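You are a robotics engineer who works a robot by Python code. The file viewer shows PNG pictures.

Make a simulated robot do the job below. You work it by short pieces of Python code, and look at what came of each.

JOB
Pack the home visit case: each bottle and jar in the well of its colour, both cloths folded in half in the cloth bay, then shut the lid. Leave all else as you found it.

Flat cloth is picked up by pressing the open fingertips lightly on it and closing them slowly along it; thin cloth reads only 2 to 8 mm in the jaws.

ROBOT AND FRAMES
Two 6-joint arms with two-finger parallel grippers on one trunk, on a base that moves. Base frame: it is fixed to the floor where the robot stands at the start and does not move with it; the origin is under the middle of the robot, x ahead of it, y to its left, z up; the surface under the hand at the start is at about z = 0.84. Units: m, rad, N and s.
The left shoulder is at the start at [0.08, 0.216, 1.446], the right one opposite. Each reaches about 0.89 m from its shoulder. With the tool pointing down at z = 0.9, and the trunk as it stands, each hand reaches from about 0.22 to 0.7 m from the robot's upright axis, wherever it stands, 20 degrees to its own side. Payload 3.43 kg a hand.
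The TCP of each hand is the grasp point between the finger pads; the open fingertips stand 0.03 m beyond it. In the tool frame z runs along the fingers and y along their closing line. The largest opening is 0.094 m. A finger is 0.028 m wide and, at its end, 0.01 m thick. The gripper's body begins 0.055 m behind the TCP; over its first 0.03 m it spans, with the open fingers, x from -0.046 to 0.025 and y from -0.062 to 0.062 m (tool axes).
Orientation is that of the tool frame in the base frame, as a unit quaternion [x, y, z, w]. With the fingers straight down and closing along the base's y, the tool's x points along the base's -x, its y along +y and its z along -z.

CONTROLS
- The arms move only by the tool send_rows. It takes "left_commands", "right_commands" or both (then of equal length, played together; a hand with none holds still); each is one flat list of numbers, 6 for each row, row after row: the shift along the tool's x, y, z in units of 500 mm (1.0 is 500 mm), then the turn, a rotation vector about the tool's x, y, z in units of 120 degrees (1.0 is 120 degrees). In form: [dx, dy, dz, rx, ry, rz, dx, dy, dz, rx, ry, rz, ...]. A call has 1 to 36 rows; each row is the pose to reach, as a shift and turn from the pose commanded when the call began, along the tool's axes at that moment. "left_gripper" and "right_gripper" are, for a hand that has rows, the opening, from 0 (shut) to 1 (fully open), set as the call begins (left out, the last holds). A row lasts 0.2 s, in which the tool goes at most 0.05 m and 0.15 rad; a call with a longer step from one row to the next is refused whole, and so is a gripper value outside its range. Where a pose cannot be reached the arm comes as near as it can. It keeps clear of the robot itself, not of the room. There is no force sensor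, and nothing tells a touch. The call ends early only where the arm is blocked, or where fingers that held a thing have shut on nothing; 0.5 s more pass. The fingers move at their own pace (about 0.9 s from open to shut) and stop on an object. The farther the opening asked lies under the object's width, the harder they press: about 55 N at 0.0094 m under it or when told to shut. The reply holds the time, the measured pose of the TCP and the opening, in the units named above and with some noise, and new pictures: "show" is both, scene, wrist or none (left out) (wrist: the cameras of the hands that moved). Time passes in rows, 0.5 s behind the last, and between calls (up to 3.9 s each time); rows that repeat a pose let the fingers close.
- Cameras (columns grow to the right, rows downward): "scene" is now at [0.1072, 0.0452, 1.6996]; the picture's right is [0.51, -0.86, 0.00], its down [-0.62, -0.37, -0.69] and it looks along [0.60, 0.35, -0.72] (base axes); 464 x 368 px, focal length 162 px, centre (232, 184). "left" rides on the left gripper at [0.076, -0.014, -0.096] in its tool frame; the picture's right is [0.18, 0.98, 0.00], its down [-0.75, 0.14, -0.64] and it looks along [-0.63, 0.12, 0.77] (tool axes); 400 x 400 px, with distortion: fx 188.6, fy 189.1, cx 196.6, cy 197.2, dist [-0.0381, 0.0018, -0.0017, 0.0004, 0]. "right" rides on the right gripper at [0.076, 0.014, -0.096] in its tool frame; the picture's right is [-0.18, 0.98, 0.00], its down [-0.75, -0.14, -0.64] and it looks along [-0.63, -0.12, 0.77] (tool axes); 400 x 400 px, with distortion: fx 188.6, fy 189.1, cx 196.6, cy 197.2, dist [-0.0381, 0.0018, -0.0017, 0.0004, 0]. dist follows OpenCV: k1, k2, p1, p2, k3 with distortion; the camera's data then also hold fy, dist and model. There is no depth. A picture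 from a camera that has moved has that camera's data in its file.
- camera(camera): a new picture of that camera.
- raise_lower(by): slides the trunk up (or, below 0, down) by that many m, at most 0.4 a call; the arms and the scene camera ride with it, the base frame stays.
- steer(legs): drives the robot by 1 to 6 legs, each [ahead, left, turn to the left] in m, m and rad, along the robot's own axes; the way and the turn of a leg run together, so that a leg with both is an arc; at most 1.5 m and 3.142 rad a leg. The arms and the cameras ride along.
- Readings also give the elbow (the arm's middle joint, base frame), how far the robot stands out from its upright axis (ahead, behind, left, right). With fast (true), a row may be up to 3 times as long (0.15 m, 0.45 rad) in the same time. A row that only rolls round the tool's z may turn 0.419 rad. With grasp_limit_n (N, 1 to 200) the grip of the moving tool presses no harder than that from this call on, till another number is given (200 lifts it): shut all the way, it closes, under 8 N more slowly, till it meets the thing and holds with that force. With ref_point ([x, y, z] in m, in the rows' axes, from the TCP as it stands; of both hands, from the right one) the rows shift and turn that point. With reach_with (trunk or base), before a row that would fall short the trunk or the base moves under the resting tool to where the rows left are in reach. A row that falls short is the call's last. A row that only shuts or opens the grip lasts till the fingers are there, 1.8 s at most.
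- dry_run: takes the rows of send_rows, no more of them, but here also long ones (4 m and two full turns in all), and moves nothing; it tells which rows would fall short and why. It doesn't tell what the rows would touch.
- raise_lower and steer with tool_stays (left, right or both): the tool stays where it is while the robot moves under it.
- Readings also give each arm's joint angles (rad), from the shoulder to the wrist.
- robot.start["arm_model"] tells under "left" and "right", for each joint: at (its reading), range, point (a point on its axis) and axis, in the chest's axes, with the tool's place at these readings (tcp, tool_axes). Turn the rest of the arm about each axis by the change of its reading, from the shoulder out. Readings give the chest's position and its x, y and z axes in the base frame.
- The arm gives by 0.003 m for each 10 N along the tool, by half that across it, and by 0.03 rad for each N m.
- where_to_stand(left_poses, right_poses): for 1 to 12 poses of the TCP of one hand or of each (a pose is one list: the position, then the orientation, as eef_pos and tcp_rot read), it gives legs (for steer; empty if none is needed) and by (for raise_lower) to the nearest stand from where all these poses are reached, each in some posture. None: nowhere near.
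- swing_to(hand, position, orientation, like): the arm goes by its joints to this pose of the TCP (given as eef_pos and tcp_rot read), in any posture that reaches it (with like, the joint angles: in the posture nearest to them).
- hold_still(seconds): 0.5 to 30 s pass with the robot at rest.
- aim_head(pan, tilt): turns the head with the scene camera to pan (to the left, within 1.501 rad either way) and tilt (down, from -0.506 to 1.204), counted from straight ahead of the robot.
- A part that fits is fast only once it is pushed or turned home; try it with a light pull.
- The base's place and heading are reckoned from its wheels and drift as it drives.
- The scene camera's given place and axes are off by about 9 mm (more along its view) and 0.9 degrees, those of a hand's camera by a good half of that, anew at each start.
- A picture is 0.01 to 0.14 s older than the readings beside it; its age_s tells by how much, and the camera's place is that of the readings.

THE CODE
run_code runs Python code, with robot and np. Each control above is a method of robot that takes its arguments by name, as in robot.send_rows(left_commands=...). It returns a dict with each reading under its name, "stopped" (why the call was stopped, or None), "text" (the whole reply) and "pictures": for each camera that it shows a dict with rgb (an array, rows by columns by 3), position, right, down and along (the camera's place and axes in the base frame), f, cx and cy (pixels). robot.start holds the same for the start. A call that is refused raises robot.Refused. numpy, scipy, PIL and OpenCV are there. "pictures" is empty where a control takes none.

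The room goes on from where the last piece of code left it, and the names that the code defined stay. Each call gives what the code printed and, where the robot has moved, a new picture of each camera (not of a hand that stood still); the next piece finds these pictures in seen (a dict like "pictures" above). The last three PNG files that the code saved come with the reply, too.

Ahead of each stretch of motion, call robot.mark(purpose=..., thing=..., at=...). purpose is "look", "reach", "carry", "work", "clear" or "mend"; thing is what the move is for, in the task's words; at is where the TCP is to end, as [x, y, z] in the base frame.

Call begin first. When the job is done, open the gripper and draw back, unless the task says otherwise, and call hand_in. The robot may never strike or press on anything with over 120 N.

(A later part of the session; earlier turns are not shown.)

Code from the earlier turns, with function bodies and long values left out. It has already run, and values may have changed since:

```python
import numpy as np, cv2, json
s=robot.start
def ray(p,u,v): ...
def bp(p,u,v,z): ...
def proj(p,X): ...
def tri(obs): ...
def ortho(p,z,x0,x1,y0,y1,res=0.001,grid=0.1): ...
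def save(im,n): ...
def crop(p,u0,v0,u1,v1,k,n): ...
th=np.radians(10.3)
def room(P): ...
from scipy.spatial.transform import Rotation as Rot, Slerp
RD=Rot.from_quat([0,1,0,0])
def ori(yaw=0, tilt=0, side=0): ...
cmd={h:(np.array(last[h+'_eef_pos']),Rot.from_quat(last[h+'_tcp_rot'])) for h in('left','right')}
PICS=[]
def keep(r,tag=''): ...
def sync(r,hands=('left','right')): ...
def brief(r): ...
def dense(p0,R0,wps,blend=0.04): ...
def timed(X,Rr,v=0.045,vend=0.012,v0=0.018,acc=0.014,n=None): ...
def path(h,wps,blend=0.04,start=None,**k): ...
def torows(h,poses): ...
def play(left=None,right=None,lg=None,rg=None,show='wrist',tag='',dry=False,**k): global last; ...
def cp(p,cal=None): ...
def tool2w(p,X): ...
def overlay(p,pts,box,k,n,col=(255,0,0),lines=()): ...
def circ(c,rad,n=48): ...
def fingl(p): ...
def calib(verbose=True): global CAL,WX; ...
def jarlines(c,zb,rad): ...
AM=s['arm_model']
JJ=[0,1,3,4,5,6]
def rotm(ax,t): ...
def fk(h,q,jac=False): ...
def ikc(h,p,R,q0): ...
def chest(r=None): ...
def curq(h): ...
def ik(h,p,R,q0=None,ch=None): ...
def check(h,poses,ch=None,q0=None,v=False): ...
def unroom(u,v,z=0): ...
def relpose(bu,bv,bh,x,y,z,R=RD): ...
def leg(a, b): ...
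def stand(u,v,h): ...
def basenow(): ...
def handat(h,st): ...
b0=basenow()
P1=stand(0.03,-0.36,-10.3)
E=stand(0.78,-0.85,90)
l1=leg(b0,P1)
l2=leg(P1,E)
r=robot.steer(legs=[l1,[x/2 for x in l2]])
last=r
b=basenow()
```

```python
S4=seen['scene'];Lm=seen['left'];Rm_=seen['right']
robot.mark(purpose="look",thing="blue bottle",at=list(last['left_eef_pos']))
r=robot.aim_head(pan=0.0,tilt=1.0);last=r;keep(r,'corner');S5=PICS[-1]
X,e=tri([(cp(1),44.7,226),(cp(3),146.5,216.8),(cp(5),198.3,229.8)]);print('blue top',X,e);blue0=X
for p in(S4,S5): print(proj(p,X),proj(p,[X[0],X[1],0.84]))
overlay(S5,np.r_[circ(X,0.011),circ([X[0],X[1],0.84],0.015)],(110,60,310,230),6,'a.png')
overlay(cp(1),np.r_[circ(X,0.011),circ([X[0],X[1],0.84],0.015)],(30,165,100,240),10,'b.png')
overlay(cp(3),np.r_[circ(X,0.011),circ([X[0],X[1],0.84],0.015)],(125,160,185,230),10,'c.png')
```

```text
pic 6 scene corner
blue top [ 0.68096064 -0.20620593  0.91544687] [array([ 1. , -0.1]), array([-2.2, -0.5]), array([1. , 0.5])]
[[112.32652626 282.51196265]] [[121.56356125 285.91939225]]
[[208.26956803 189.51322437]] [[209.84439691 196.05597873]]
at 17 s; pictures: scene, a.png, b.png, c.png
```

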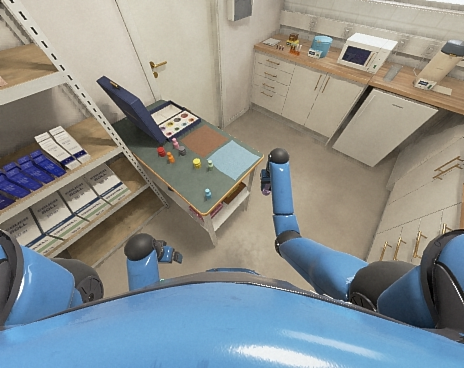

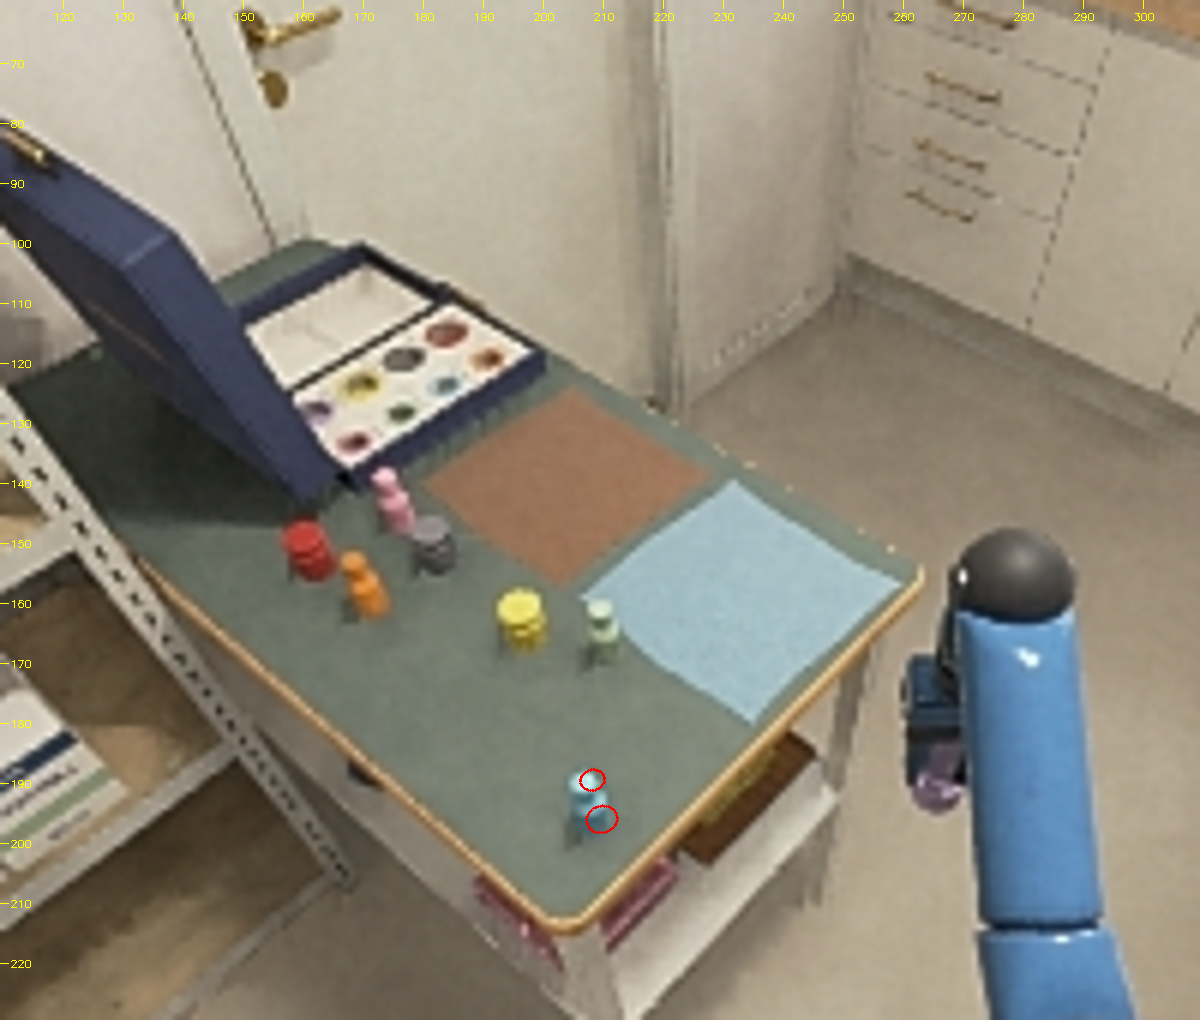

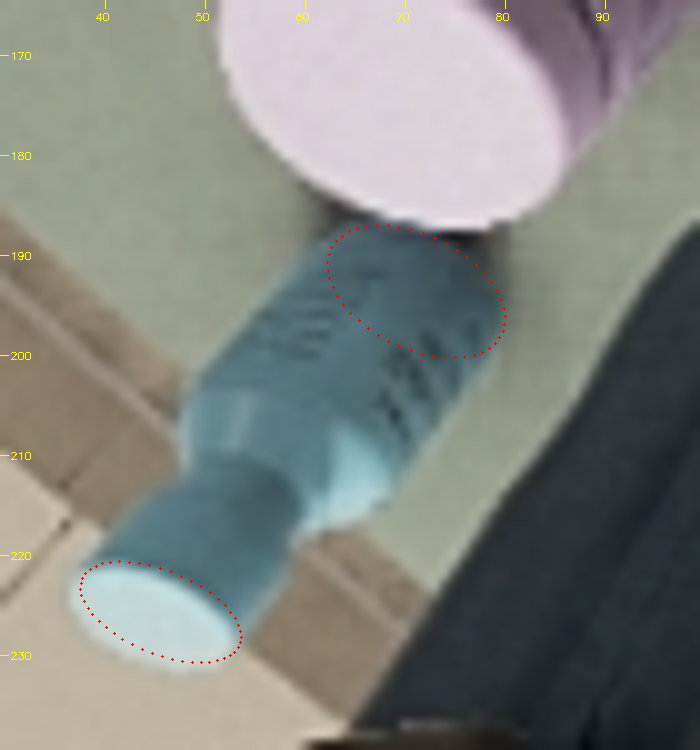

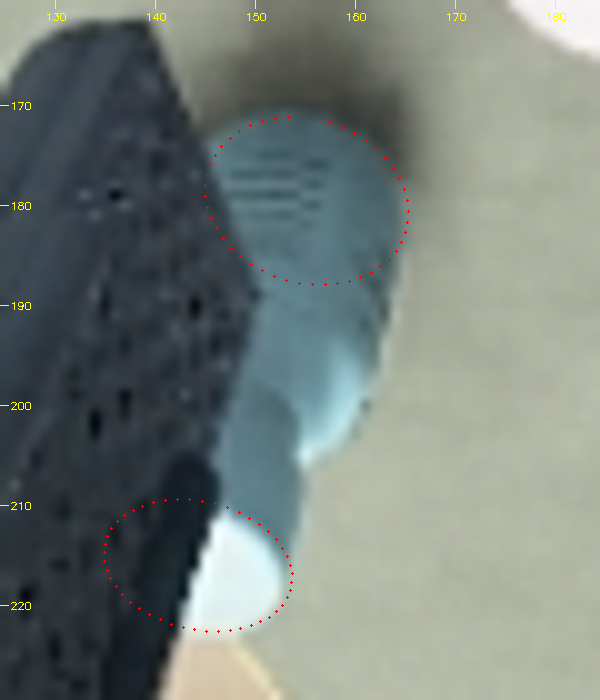

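```python
def shoulder(h,ch=None):
    c,A=ch or chest();return c+A@np.array(AM[h]['point'][1])
def ryaw(h,p,ch=None):
    d=np.array(p)-shoulder(h,ch);return np.degrees(np.arctan2(d[1],d[0]))
Xs=bp(S5,206.5,189.7,0.9154);print(Xs,blue0)
Xb=(Xs+blue0)/2
yw=ryaw('left',Xb);Rb=ori(yw,15);print(yw)
hv=Xb+[0,0,0.008]-Rb.apply([0,0,0.055])
pl=path('left',[(hv+Rb.apply([0.06,0,-0.035]),Rb),(hv,Rb)],blend=0.06)
if check('left',pl):
    robot.mark(purpose="reach",thing="blue bottle",at=hv.tolist())
    r=play(left=pl,lg=0.055,tag='over blue')
    overlay(cp(-1),np.r_[circ(Xb,0.0105),circ([Xb[0],Xb[1],0.84],0.015)],(110,90,280,240),7,'a.png',lines=fingl(PICS[-1]))
```

```text
[ 0.67273979 -0.20096909  0.9154    ] [ 0.68096064 -0.20620593  0.91544687]
41.3463527531517
left 11 rows; margin (np.float64(0.033), 'row', 0, 'joint', 2) err 0.0 elbow z min 1.081 max dq 0.11 end q [-0.16  0.21  1.72  0.   -1.67 -0.  ]
11 rows
t 19.3 stopped None base [0.4242, -0.7198, 0.884] chest z 1.4454
  left [0.6653, -0.2126, 0.9761] w 0.055 err mm [-0.9  0.4 -0.4] rot [-0.003  0.001 -0.   ] q [-0.161, 0.208, 0.0, 1.721, 0.0, -1.669, -0.002] elb [0.393, -0.453, 1.099]
  right [0.9078, -0.4318, 1.0104] w 0.0428 err mm [-1.1  0.5  0.3] rot [ 0.002 -0.004 -0.   ] q [-0.063, 0.319, 0.0, 1.695, 0.0, -2.011, 0.063] elb [0.731, -0.679, 1.113]
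pic 7 left over blue
at 19 s; pictures: scene, left, a.png
```

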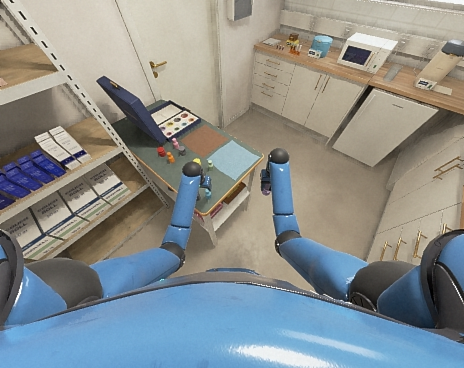

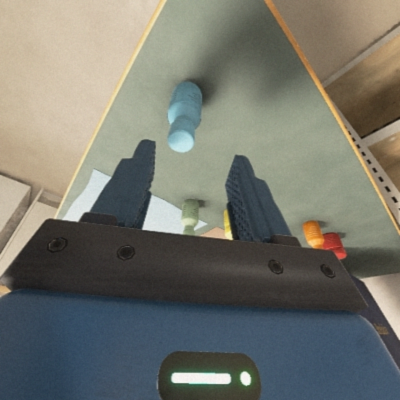

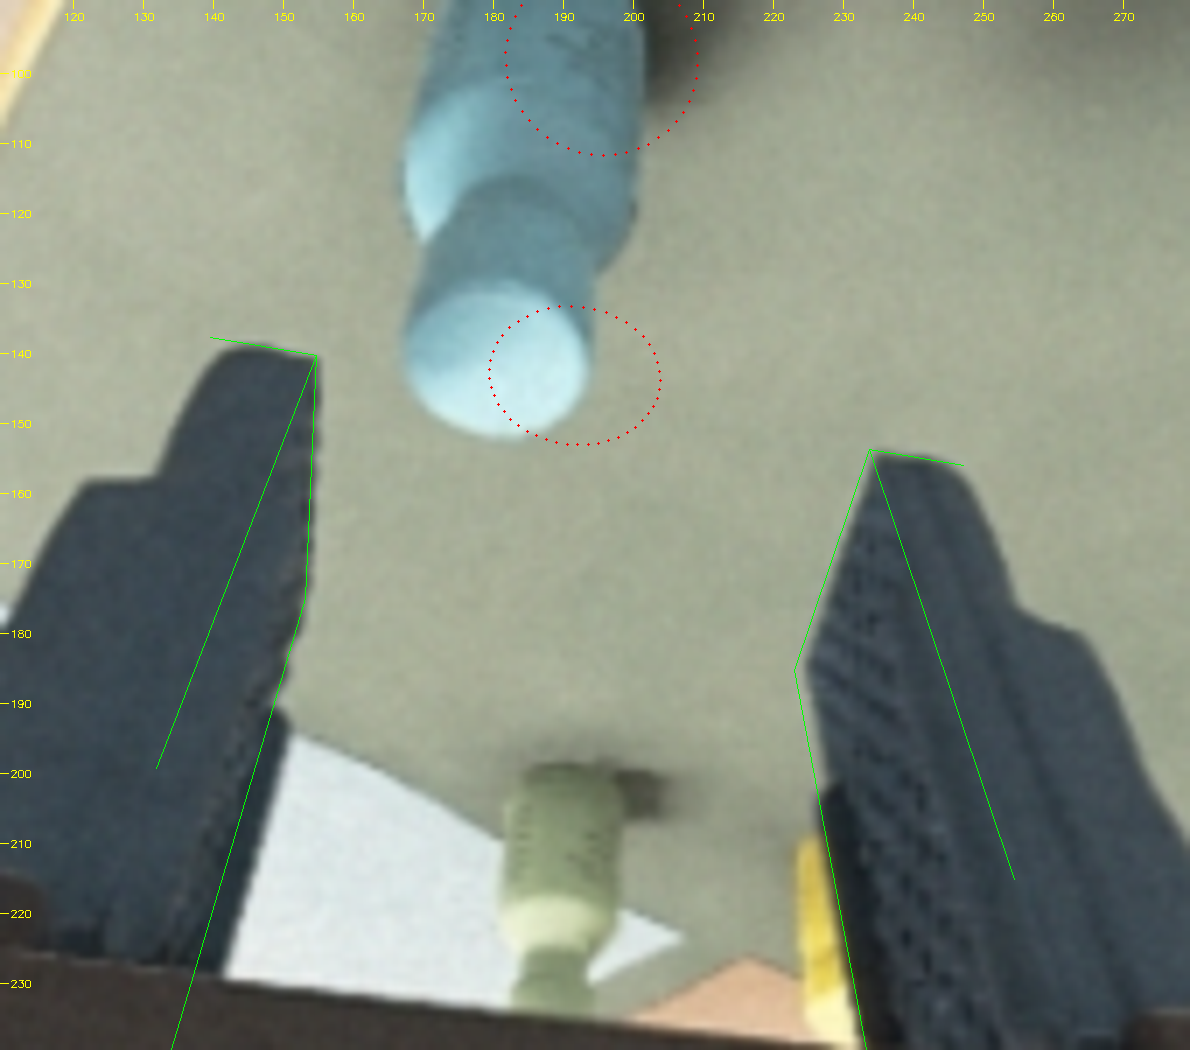

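```python
p=cp(7)
X=bp(p,180.3,140.6,0.9154);print(X,X-blue0)
overlay(p,np.r_[circ(X,0.011),circ([X[0],X[1],0.84],0.015),circ([X[0],X[1],0.8955],0.011)],(150,70,220,160),11,'a.png')
```

```text
[ 0.6824981  -0.21180254  0.9154    ] [ 1.53746253e-03 -5.59661098e-03 -4.68681304e-05]
at 19 s; pictures: a.png
```

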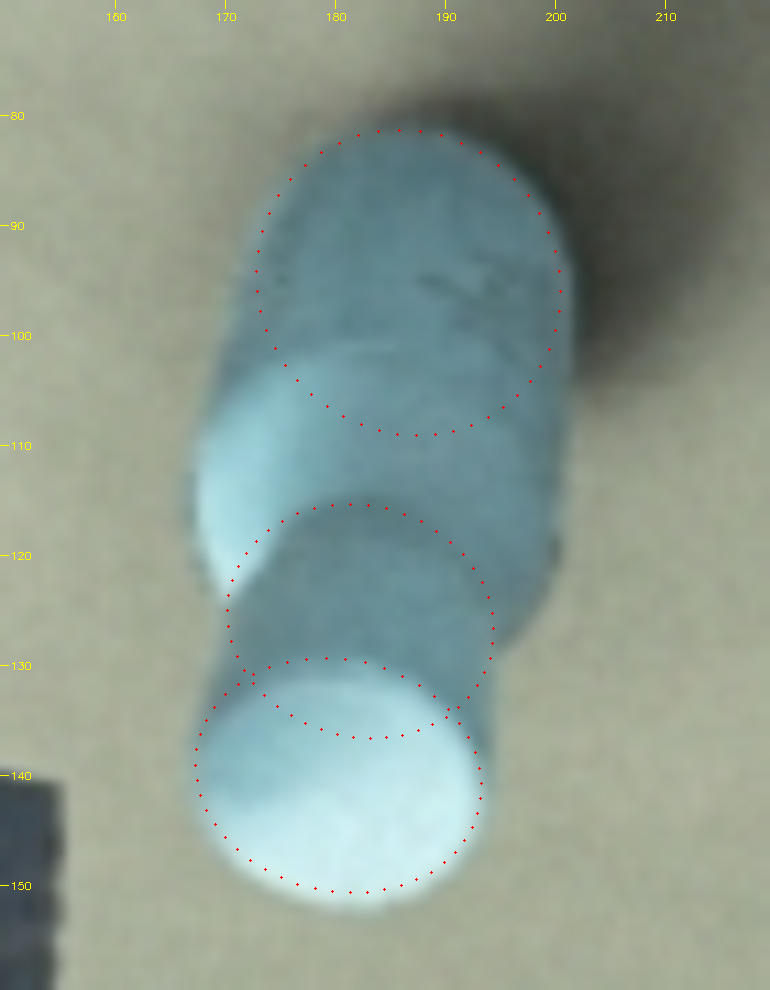

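```python
Xb=np.array([0.6828,-0.2115,0.9158])
g=Xb+[0,0,-0.010]-Rb.apply([0,0,0.0207])
pl=path('left',[(g-Rb.apply([0,0,0.025]),),(g,)],blend=0.02);assert check('left',pl)
robot.mark(purpose="reach",thing="blue bottle",at=g.tolist())
r=play(left=pl,show=None)
r=play(left=[cmd['left']],lg=0,grasp_limit_n=18,tag='grip blue')
HELD={'left':(cmd['left'][1].inv().apply([Xb[0],Xb[1],0.84]-cmd['left'][0]))}
def rob(x,y,z):
    c,A=chest();p=c+A@np.array([x,y,0]);p[2]=z;return p
if 0.017<r['left_width']<0.027:
    c=rob(0.50,0.20,1.03)
    pl=path('left',[(g+[0,0,0.07],),(c,ori(ryaw('left',c),15))],blend=0.04);assert check('left',pl)
    robot.mark(purpose="carry",thing="blue bottle",at=c.tolist())
    r=play(left=pl,tag='blue lifted')
def rortho(p,z,u0,u1,v0,v1,res=0.001,grid=0.1,flip=False):
    q=dict(p);Rz=Rot.from_euler('z',-th-(np.pi if flip else 0))
    for k in('position','right','down','along'):q[k]=Rz.apply(p[k])
    return ortho(q,z,u0,u1,v0,v1,res,grid)
save(rortho(S5,0.84,0.4,1.25,-0.5,0.9,0.001),'a.png')
save(rortho(S5,0.885,0.6,1.25,0.1,0.8,0.0007,0.05),'b.png')
```

```text
left 4 rows; margin (np.float64(0.378), 'row', 0, 'joint', 4) err 0.0 elbow z min 1.098 max dq 0.05 end q [-0.19  0.21  1.56 -0.01 -1.5   0.02]
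4 rows
t 20.7 stopped None base [0.4242, -0.7198, 0.884] chest z 1.4454
  left [0.6772, -0.2147, 0.9253] w 0.055 err mm [-1.6  0.3 -0.5] rot [-0.001  0.002 -0.   ] q [-0.183, 0.206, 0.0, 1.56, -0.005, -1.506, 0.019] elb [0.394, -0.4549, 1.098]
  right [0.9077, -0.432, 1.0105] w 0.0428 err mm [-1.2  0.3  0.4] rot [ 0.002 -0.004 -0.   ] q [-0.063, 0.319, 0.0, 1.695, 0.0, -2.011, 0.063] elb [0.731, -0.679, 1.113]
1 rows
t 23.6 stopped None base [0.4242, -0.7198, 0.884] chest z 1.4454
  left [0.6777, -0.2147, 0.9256] w 0.0216 err mm [-1.1  0.3 -0.2] rot [-0.004  0.003 -0.   ] q [-0.183, 0.208, 0.0, 1.559, -0.005, -1.51, 0.019] elb [0.395, -0.455, 1.099]
  right [0.9076, -0.4321, 1.0106] w 0.0428 err mm [-1.3  0.2  0.5] rot [ 0.002 -0.004 -0.   ] q [-0.063, 0.319, 0.0, 1.695, 0.0, -2.011, 0.063] elb [0.731, -0.679, 1.113]
pic 8 left grip blue
left 7 rows; margin (np.float64(0.136), 'row', 6, 'joint', 4) err 0.0 elbow z min 1.09 max dq 0.11 end q [-0.04  0.12  2.02  0.   -1.87  0.  ]
7 rows
t 25.6 stopped None base [0.4242, -0.7198, 0.884] chest z 1.4454
  left [0.5866, -0.2108, 1.0295] w 0.0216 err mm [-1.8  0.5 -0.5] rot [-0.001 -0.007  0.   ] q [-0.03, 0.112, 0.0, 2.021, 0.007, -1.868, -0.002] elb [0.361, -0.468, 1.09]
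  right [0.9076, -0.4319, 1.0106] w 0.0428 err mm [-1.3  0.4  0.5] rot [ 0.002 -0.004 -0.   ] q [-0.063, 0.319, 0.0, 1.695, 0.0, -2.011, 0.063] elb [0.731, -0.679, 1.113]
pic 9 left blue lifted
at 26 s; pictures: scene, left, a.png, b.png
```

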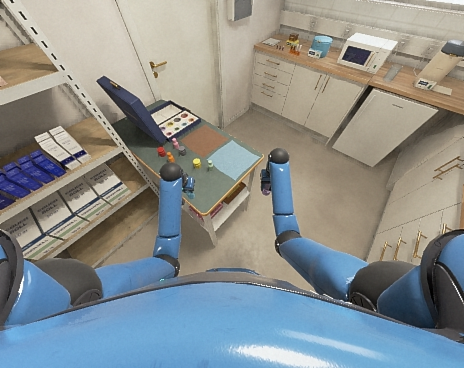

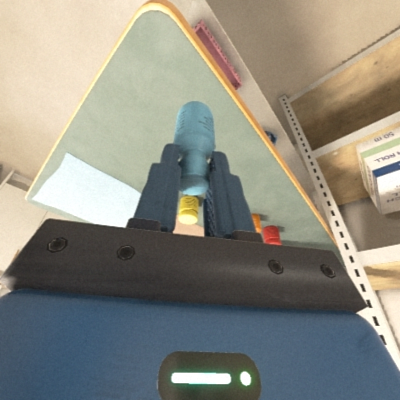

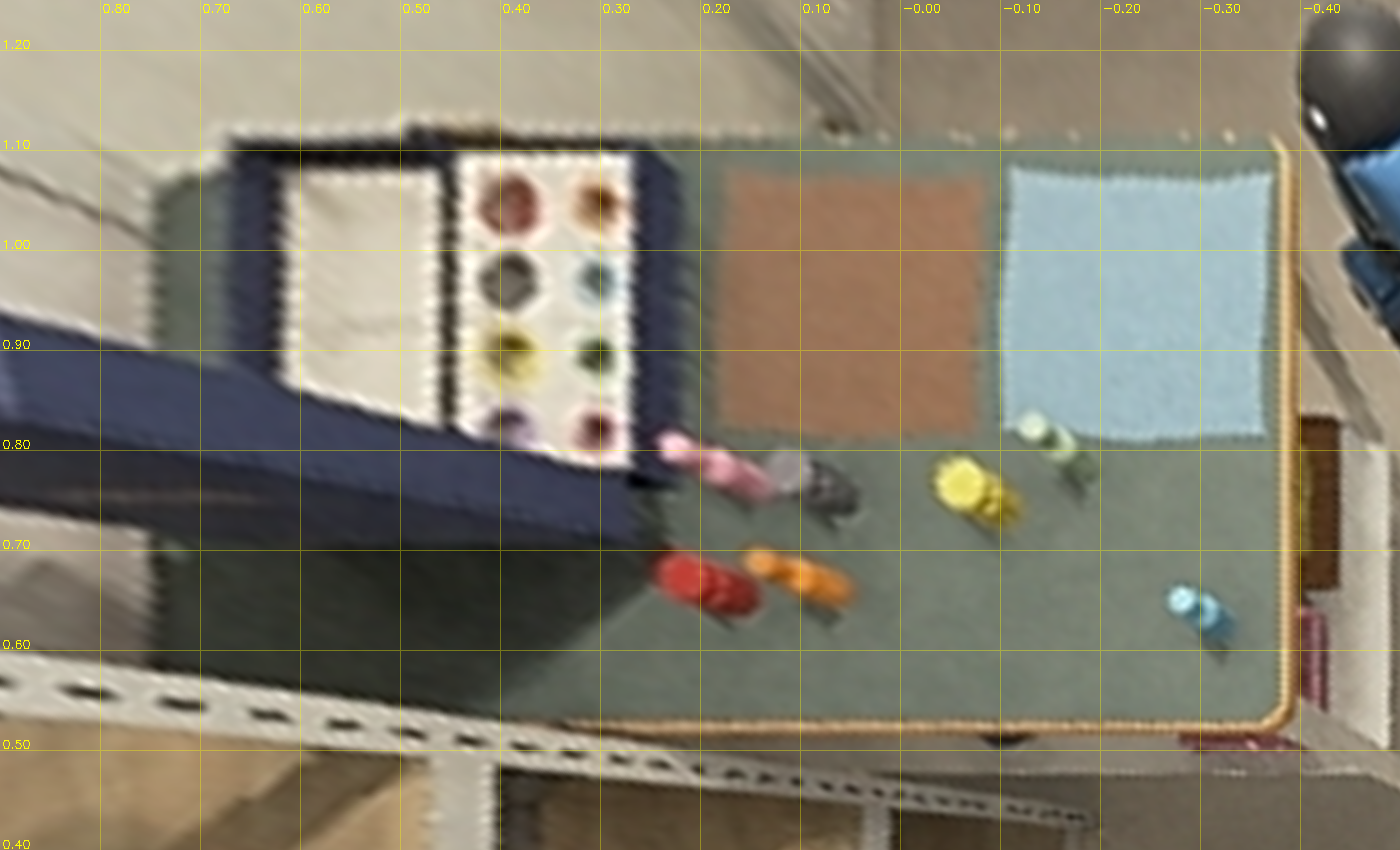

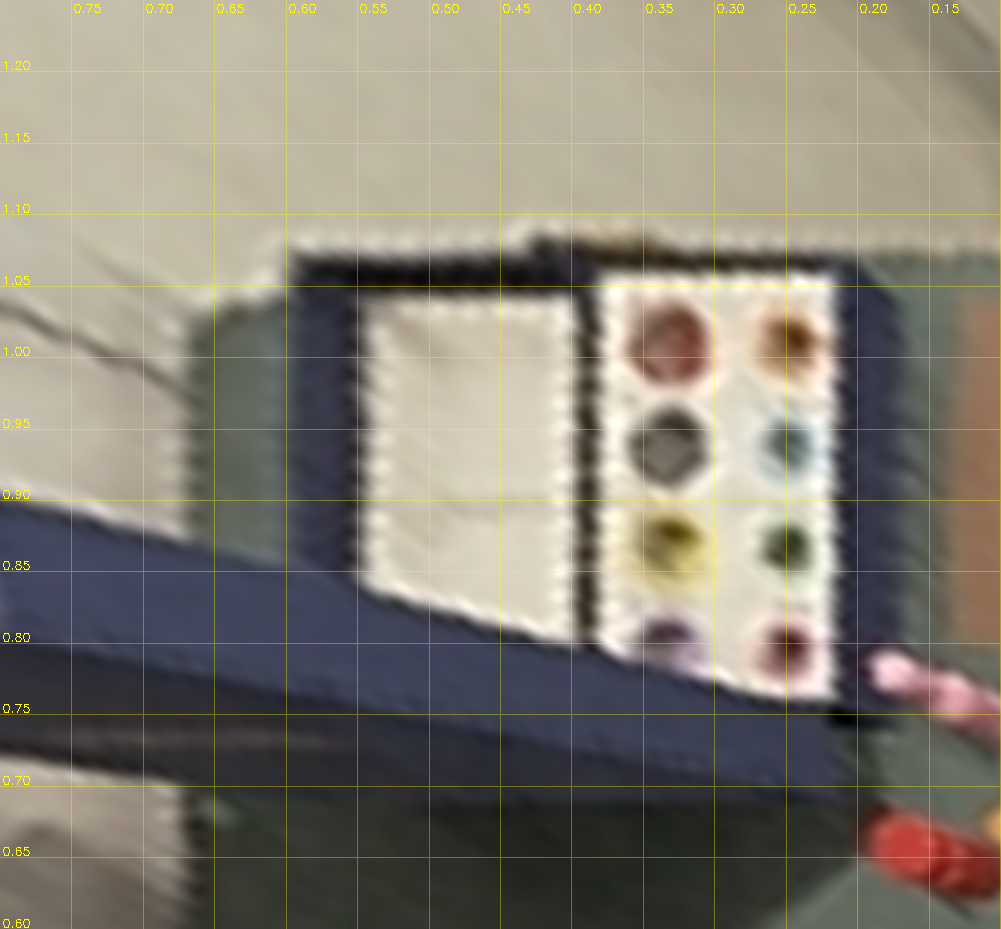

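```python
E=stand(0.82,-0.85,90);G=stand(1.56,-0.36,180)
legs=[leg(basenow(),E),leg(E,G)];print(legs)
robot.mark(purpose="carry",thing="lilac jar and blue bottle",at=handat('right',G))
r=robot.steer(legs=legs);last=r;sync(r);brief(r);keep(r,'G')
b=basenow();print(room([b[0],b[1],0]),np.degrees(b[2]-th))
def snap(cams=('left','right'),tag=''):
    global last
    for c in cams:
        r=robot.camera(camera=c);last=r;keep(r,tag)
snap(tag='G')
save(rortho(PICS[-3],0.84,-1.3,-0.4,-0.9,0.5,0.001,flip=True),'a.png')
save(rortho(cp(-1),0.84,-1.3,-0.7,-0.4,0.5,0.001,flip=True),'b.png')
```

```text
[[0.16844749767672498, -0.5262397520355038, 0.8665652397503125], [-0.19634954084936204, -0.9660397409788612, 1.5707963267948966]]
t 56.7 stopped None base [1.6156, -0.0587, -2.97] chest z 1.4454
  left [1.1537, -0.3451, 1.0295] w 0.0216 err mm [0. 0. 0.] rot [0. 0. 0.] q [-0.031, 0.112, 0.0, 2.023, 0.005, -1.868, -0.002] elb [1.493, -0.298, 1.09]
  right [1.056, 0.0317, 1.0107] w 0.0428 err mm [0. 0. 0.] rot [0. 0. 0.] q [-0.063, 0.319, 0.0, 1.695, 0.0, -2.011, 0.063] elb [1.351, 0.103, 1.113]
pic 10 scene G
[ 1.579 -0.347  0.   ] -180.4684651538545
Traceback (most recent call last):
  File "code17", line 11, in <module>
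    snap(tag='G')
    ~~~~^^^^^^^^^
  File "code17", line 10, in snap
    r=robot.camera(camera=c);last=r;keep(r,tag)
                                    ~~~~^^^^^^^
  File "code6", line 14, in keep
    p=dict(p);p['cam']=k;p['tag']=tag;p['time']=r['time']
                                                ~^^^^^^^^
KeyError: 'time'
at 57 s; pictures: scene, right, left
```

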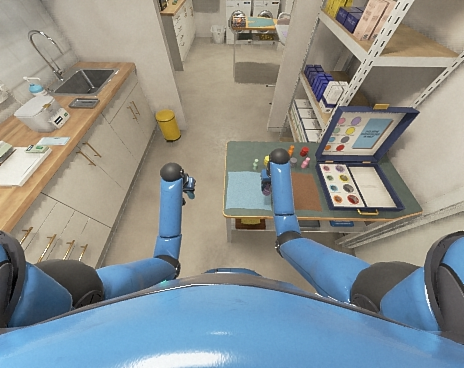

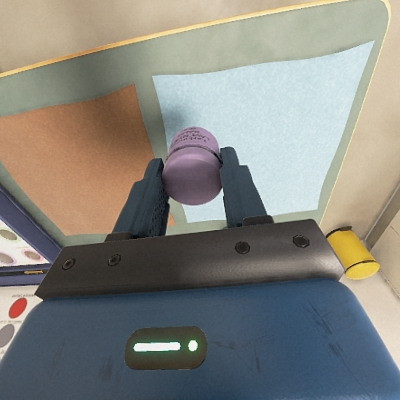

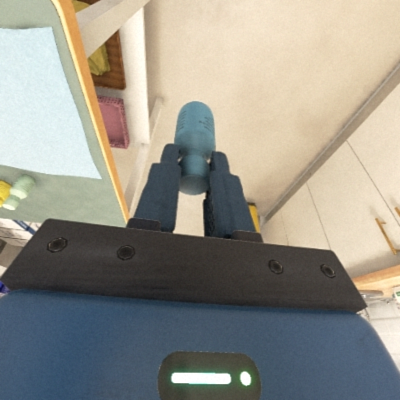

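```python
raw=robot.camera(camera='right');print(raw.keys())
rG=play.__globals__['last']
print(type(rG),rG.keys())
```

```text
dict_keys(['stopped', 'text', 'taken', 'pictures'])
<class 'dict'> dict_keys(['stopped', 'text', 'taken', 'pictures'])
at 57 s; pictures: none, as the robot has not moved
```

```python
WO=unroom(1.39,0.12);WR=Rot.from_euler('z',th+np.pi);WA=th+np.pi
def toW(p): return WR.inv().apply(np.array(p,float)-WO)
def fromW(p): return WR.apply(np.array(p,float))+WO
def convp(p):
    p=dict(p);p['position']=toW(p['position'])
    for k in('right','down','along'):p[k]=WR.inv().apply(p[k])
    return p
def conv(r):
    r=dict(r)
    for h in('left','right'):
        r[h+'_eef_pos']=toW(r[h+'_eef_pos']).round(4).tolist();r[h+'_elbow']=toW(r[h+'_elbow']).round(3).tolist()
        r[h+'_tcp_rot']=(WR.inv()*Rot.from_quat(r[h+'_tcp_rot'])).as_quat().tolist()
    r['chest position']=toW(r['chest position']).round(4).tolist();r['chest axes']=WR.inv().apply(np.array(r['chest axes']))
    b=r['robot x, y, heading'];q=toW([b[0],b[1],0]);r['robot x, y, heading']=np.round([q[0],q[1],(b[2]-WA+np.pi)%(2*np.pi)-np.pi],4).tolist()
    r['pictures']={k:convp(p) for k,p in r['pictures'].items()}
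    return r
def mark(purpose,thing,at): robot.mark(purpose=purpose,thing=thing,at=fromW(at).round(4).tolist())
def snap(cams=('left','right'),tag=''):
    for c in cams:
        q=robot.camera(camera=c);r=dict(last);r['pictures']={c:convp(q['pictures'][c])};keep(r,tag)
def play(left=None,right=None,lg=None,rg=None,show='wrist',tag='',dry=False,chk=True,**k):
    global last
    ps={h:list(p) for h,p in(('left',left),('right',right)) if p is not None}
    N=max(len(p) for p in ps.values())
    for h in ps:
        ps[h]+= [ps[h][-1]]*(N-len(ps[h]))
        if chk and N>1: assert check(h,ps[h])
    a={h+'_commands':torows(h,ps[h]) for h in ps}
    if dry:
        r=robot.dry_run(**a); print(N,'rows',r['text']); return r
    if lg is not None:a['left_gripper']=float(min(1,lg/0.094))
    if rg is not None:a['right_gripper']=float(min(1,rg/0.094))
    if show: a['show']=show
    r=conv(robot.send_rows(**a,**k)); last=r
    for h in ps: cmd[h]=ps[h][-1]
    brief(r); keep(r,tag)
    if r['stopped'] or 'short' in r['text'] or 'block' in r['text']: print(r['text']); raise RuntimeError('stopped or short')
    return r
def drive(legs,**k):
    global last
    r=conv(robot.steer(legs=legs,**k));last=r;sync(r);brief(r);keep(r,'drive')
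    if r['stopped'] or 'bump' in r['text']:print(r['text'])
    return r
last=conv(r);sync(last);brief(last)
snap(('scene','left','right'),'G')
save(ortho(PICS[-3],0.84,0.1,1.0,-0.8,0.6,0.001),'a.png')
save(ortho(cp(-1),0.84,0.2,0.7,-0.2,0.6,0.0007,0.05),'b.png')
crop(PICS[-3],210,90,440,260,6,'c.png')
```

```text
t 56.7 stopped None base [-0.1891, 0.4666, -0.0082] chest z 1.4454
  left [0.3166, 0.6658, 1.0295] w 0.0216 err mm [0. 0. 0.] rot [0. 0. 0.] q [-0.031, 0.112, 0.0, 2.023, 0.005, -1.868, -0.002] elb [-0.026, 0.68, 1.09]
  right [0.3453, 0.2776, 1.0107] w 0.0428 err mm [0. 0. 0.] rot [0. 0. 0.] q [-0.063, 0.319, 0.0, 1.695, 0.0, -2.011, 0.063] elb [0.042, 0.26, 1.113]
pic 11 scene G
pic 12 left G
pic 13 right G
at 57 s; pictures: a.png, b.png, c.png
```

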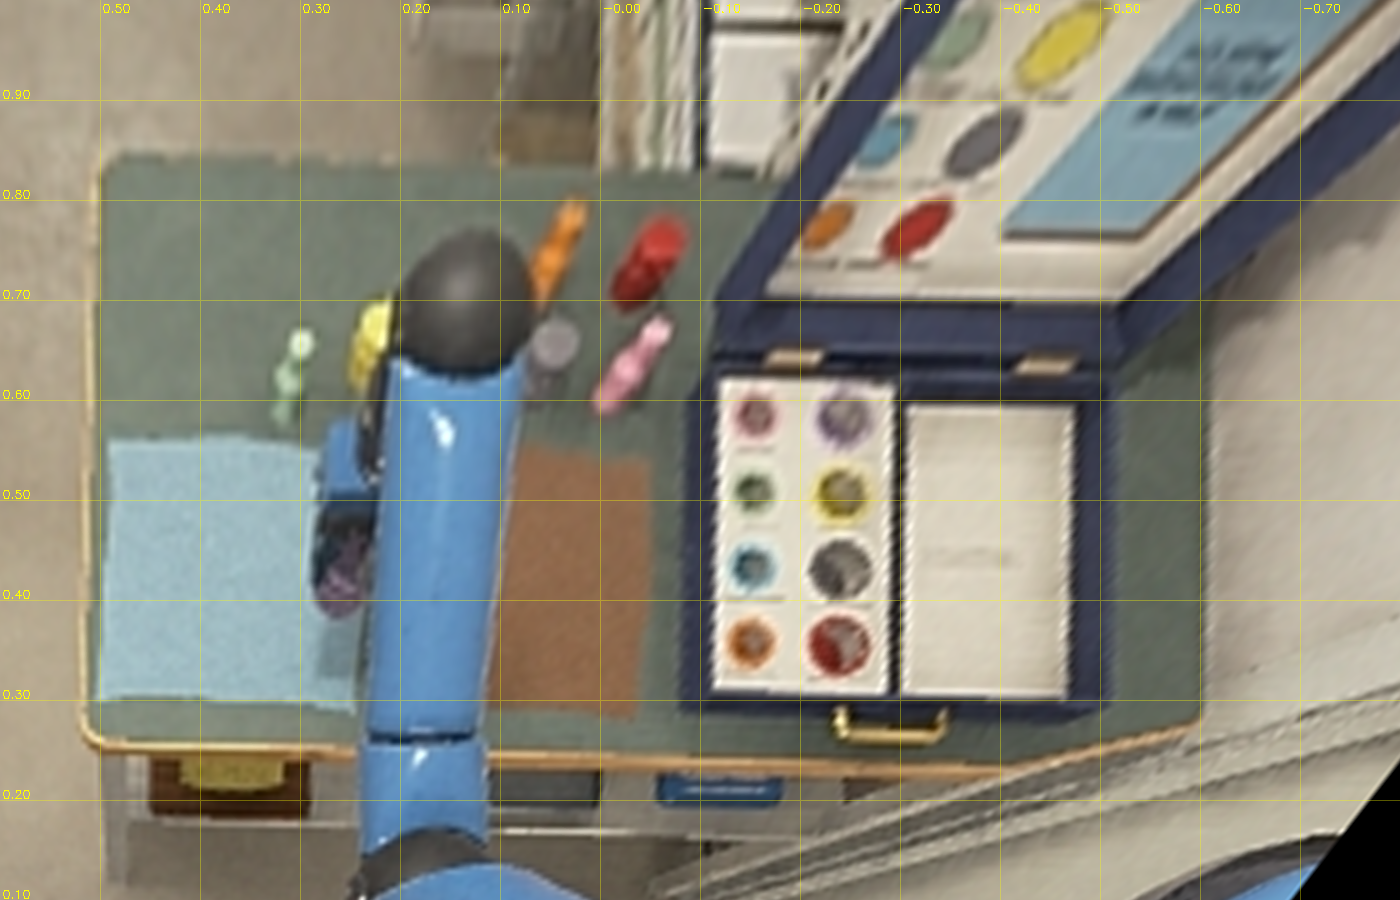

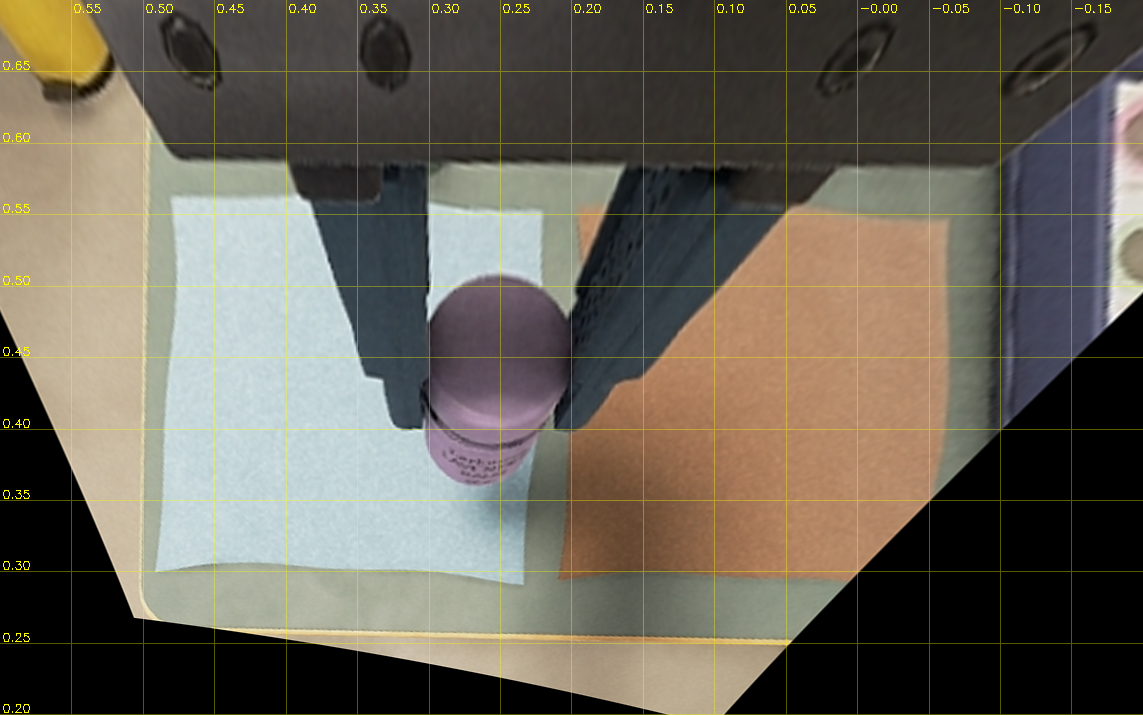

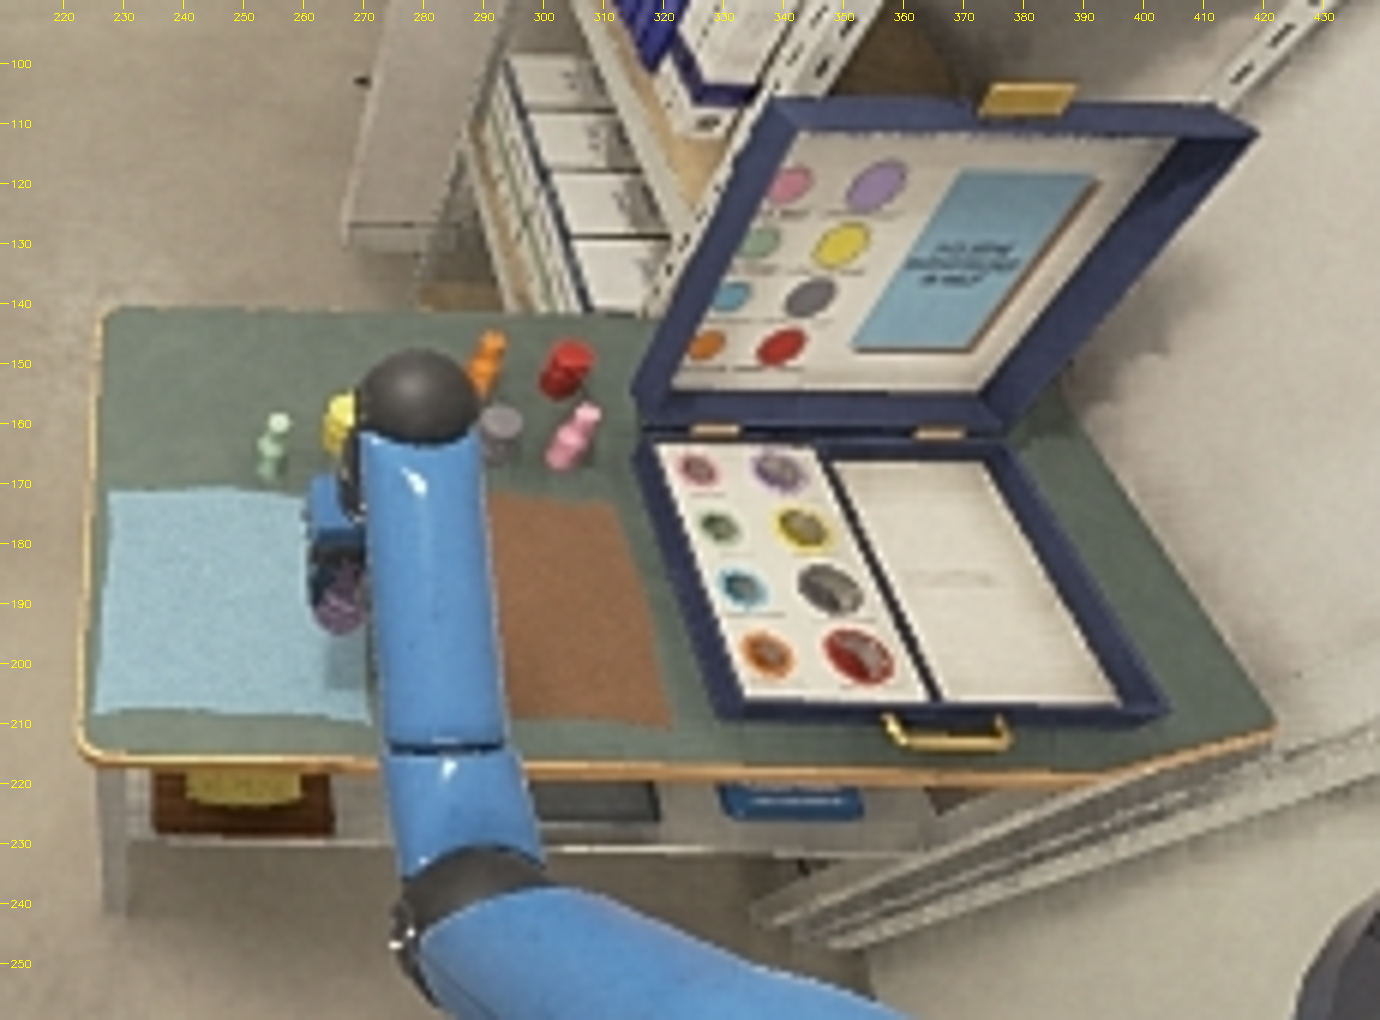

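```python
F=np.array([-0.018,0.025,-0.024])
l=leg(basenow(),F);print(l)
mark("carry","lilac jar and blue bottle",handat('right',F))
r=drive([l])
snap(('left','right'),'F')
crop(PICS[-3],110,70,400,270,5,'a.png')
crop(PICS[-1],0,0,400,290,3,'b.png')
crop(PICS[-2],0,0,400,290,3,'c.png')
```

```text
[0.17818913137216696, -0.4387927408363863, -0.015800000000000036]
t 73.0 stopped None base [-0.0141, 0.0303, -0.0242] chest z 1.4454
  left [0.4923, 0.2183, 1.0293] w 0.0216 err mm [0. 0. 0.] rot [0. 0. 0.] q [-0.033, 0.112, 0.0, 2.021, 0.005, -1.868, -0.002] elb [0.149, 0.24, 1.09]
  right [0.5151, -0.1703, 1.0099] w 0.0428 err mm [0. 0. 0.] rot [0. 0. 0.] q [-0.063, 0.319, 0.0, 1.695, 0.0, -2.011, 0.063] elb [0.211, -0.181, 1.113]
pic 14 scene drive
pic 15 left F
pic 16 right F
at 73 s; pictures: scene, right, left, a.png, b.png, c.png
```

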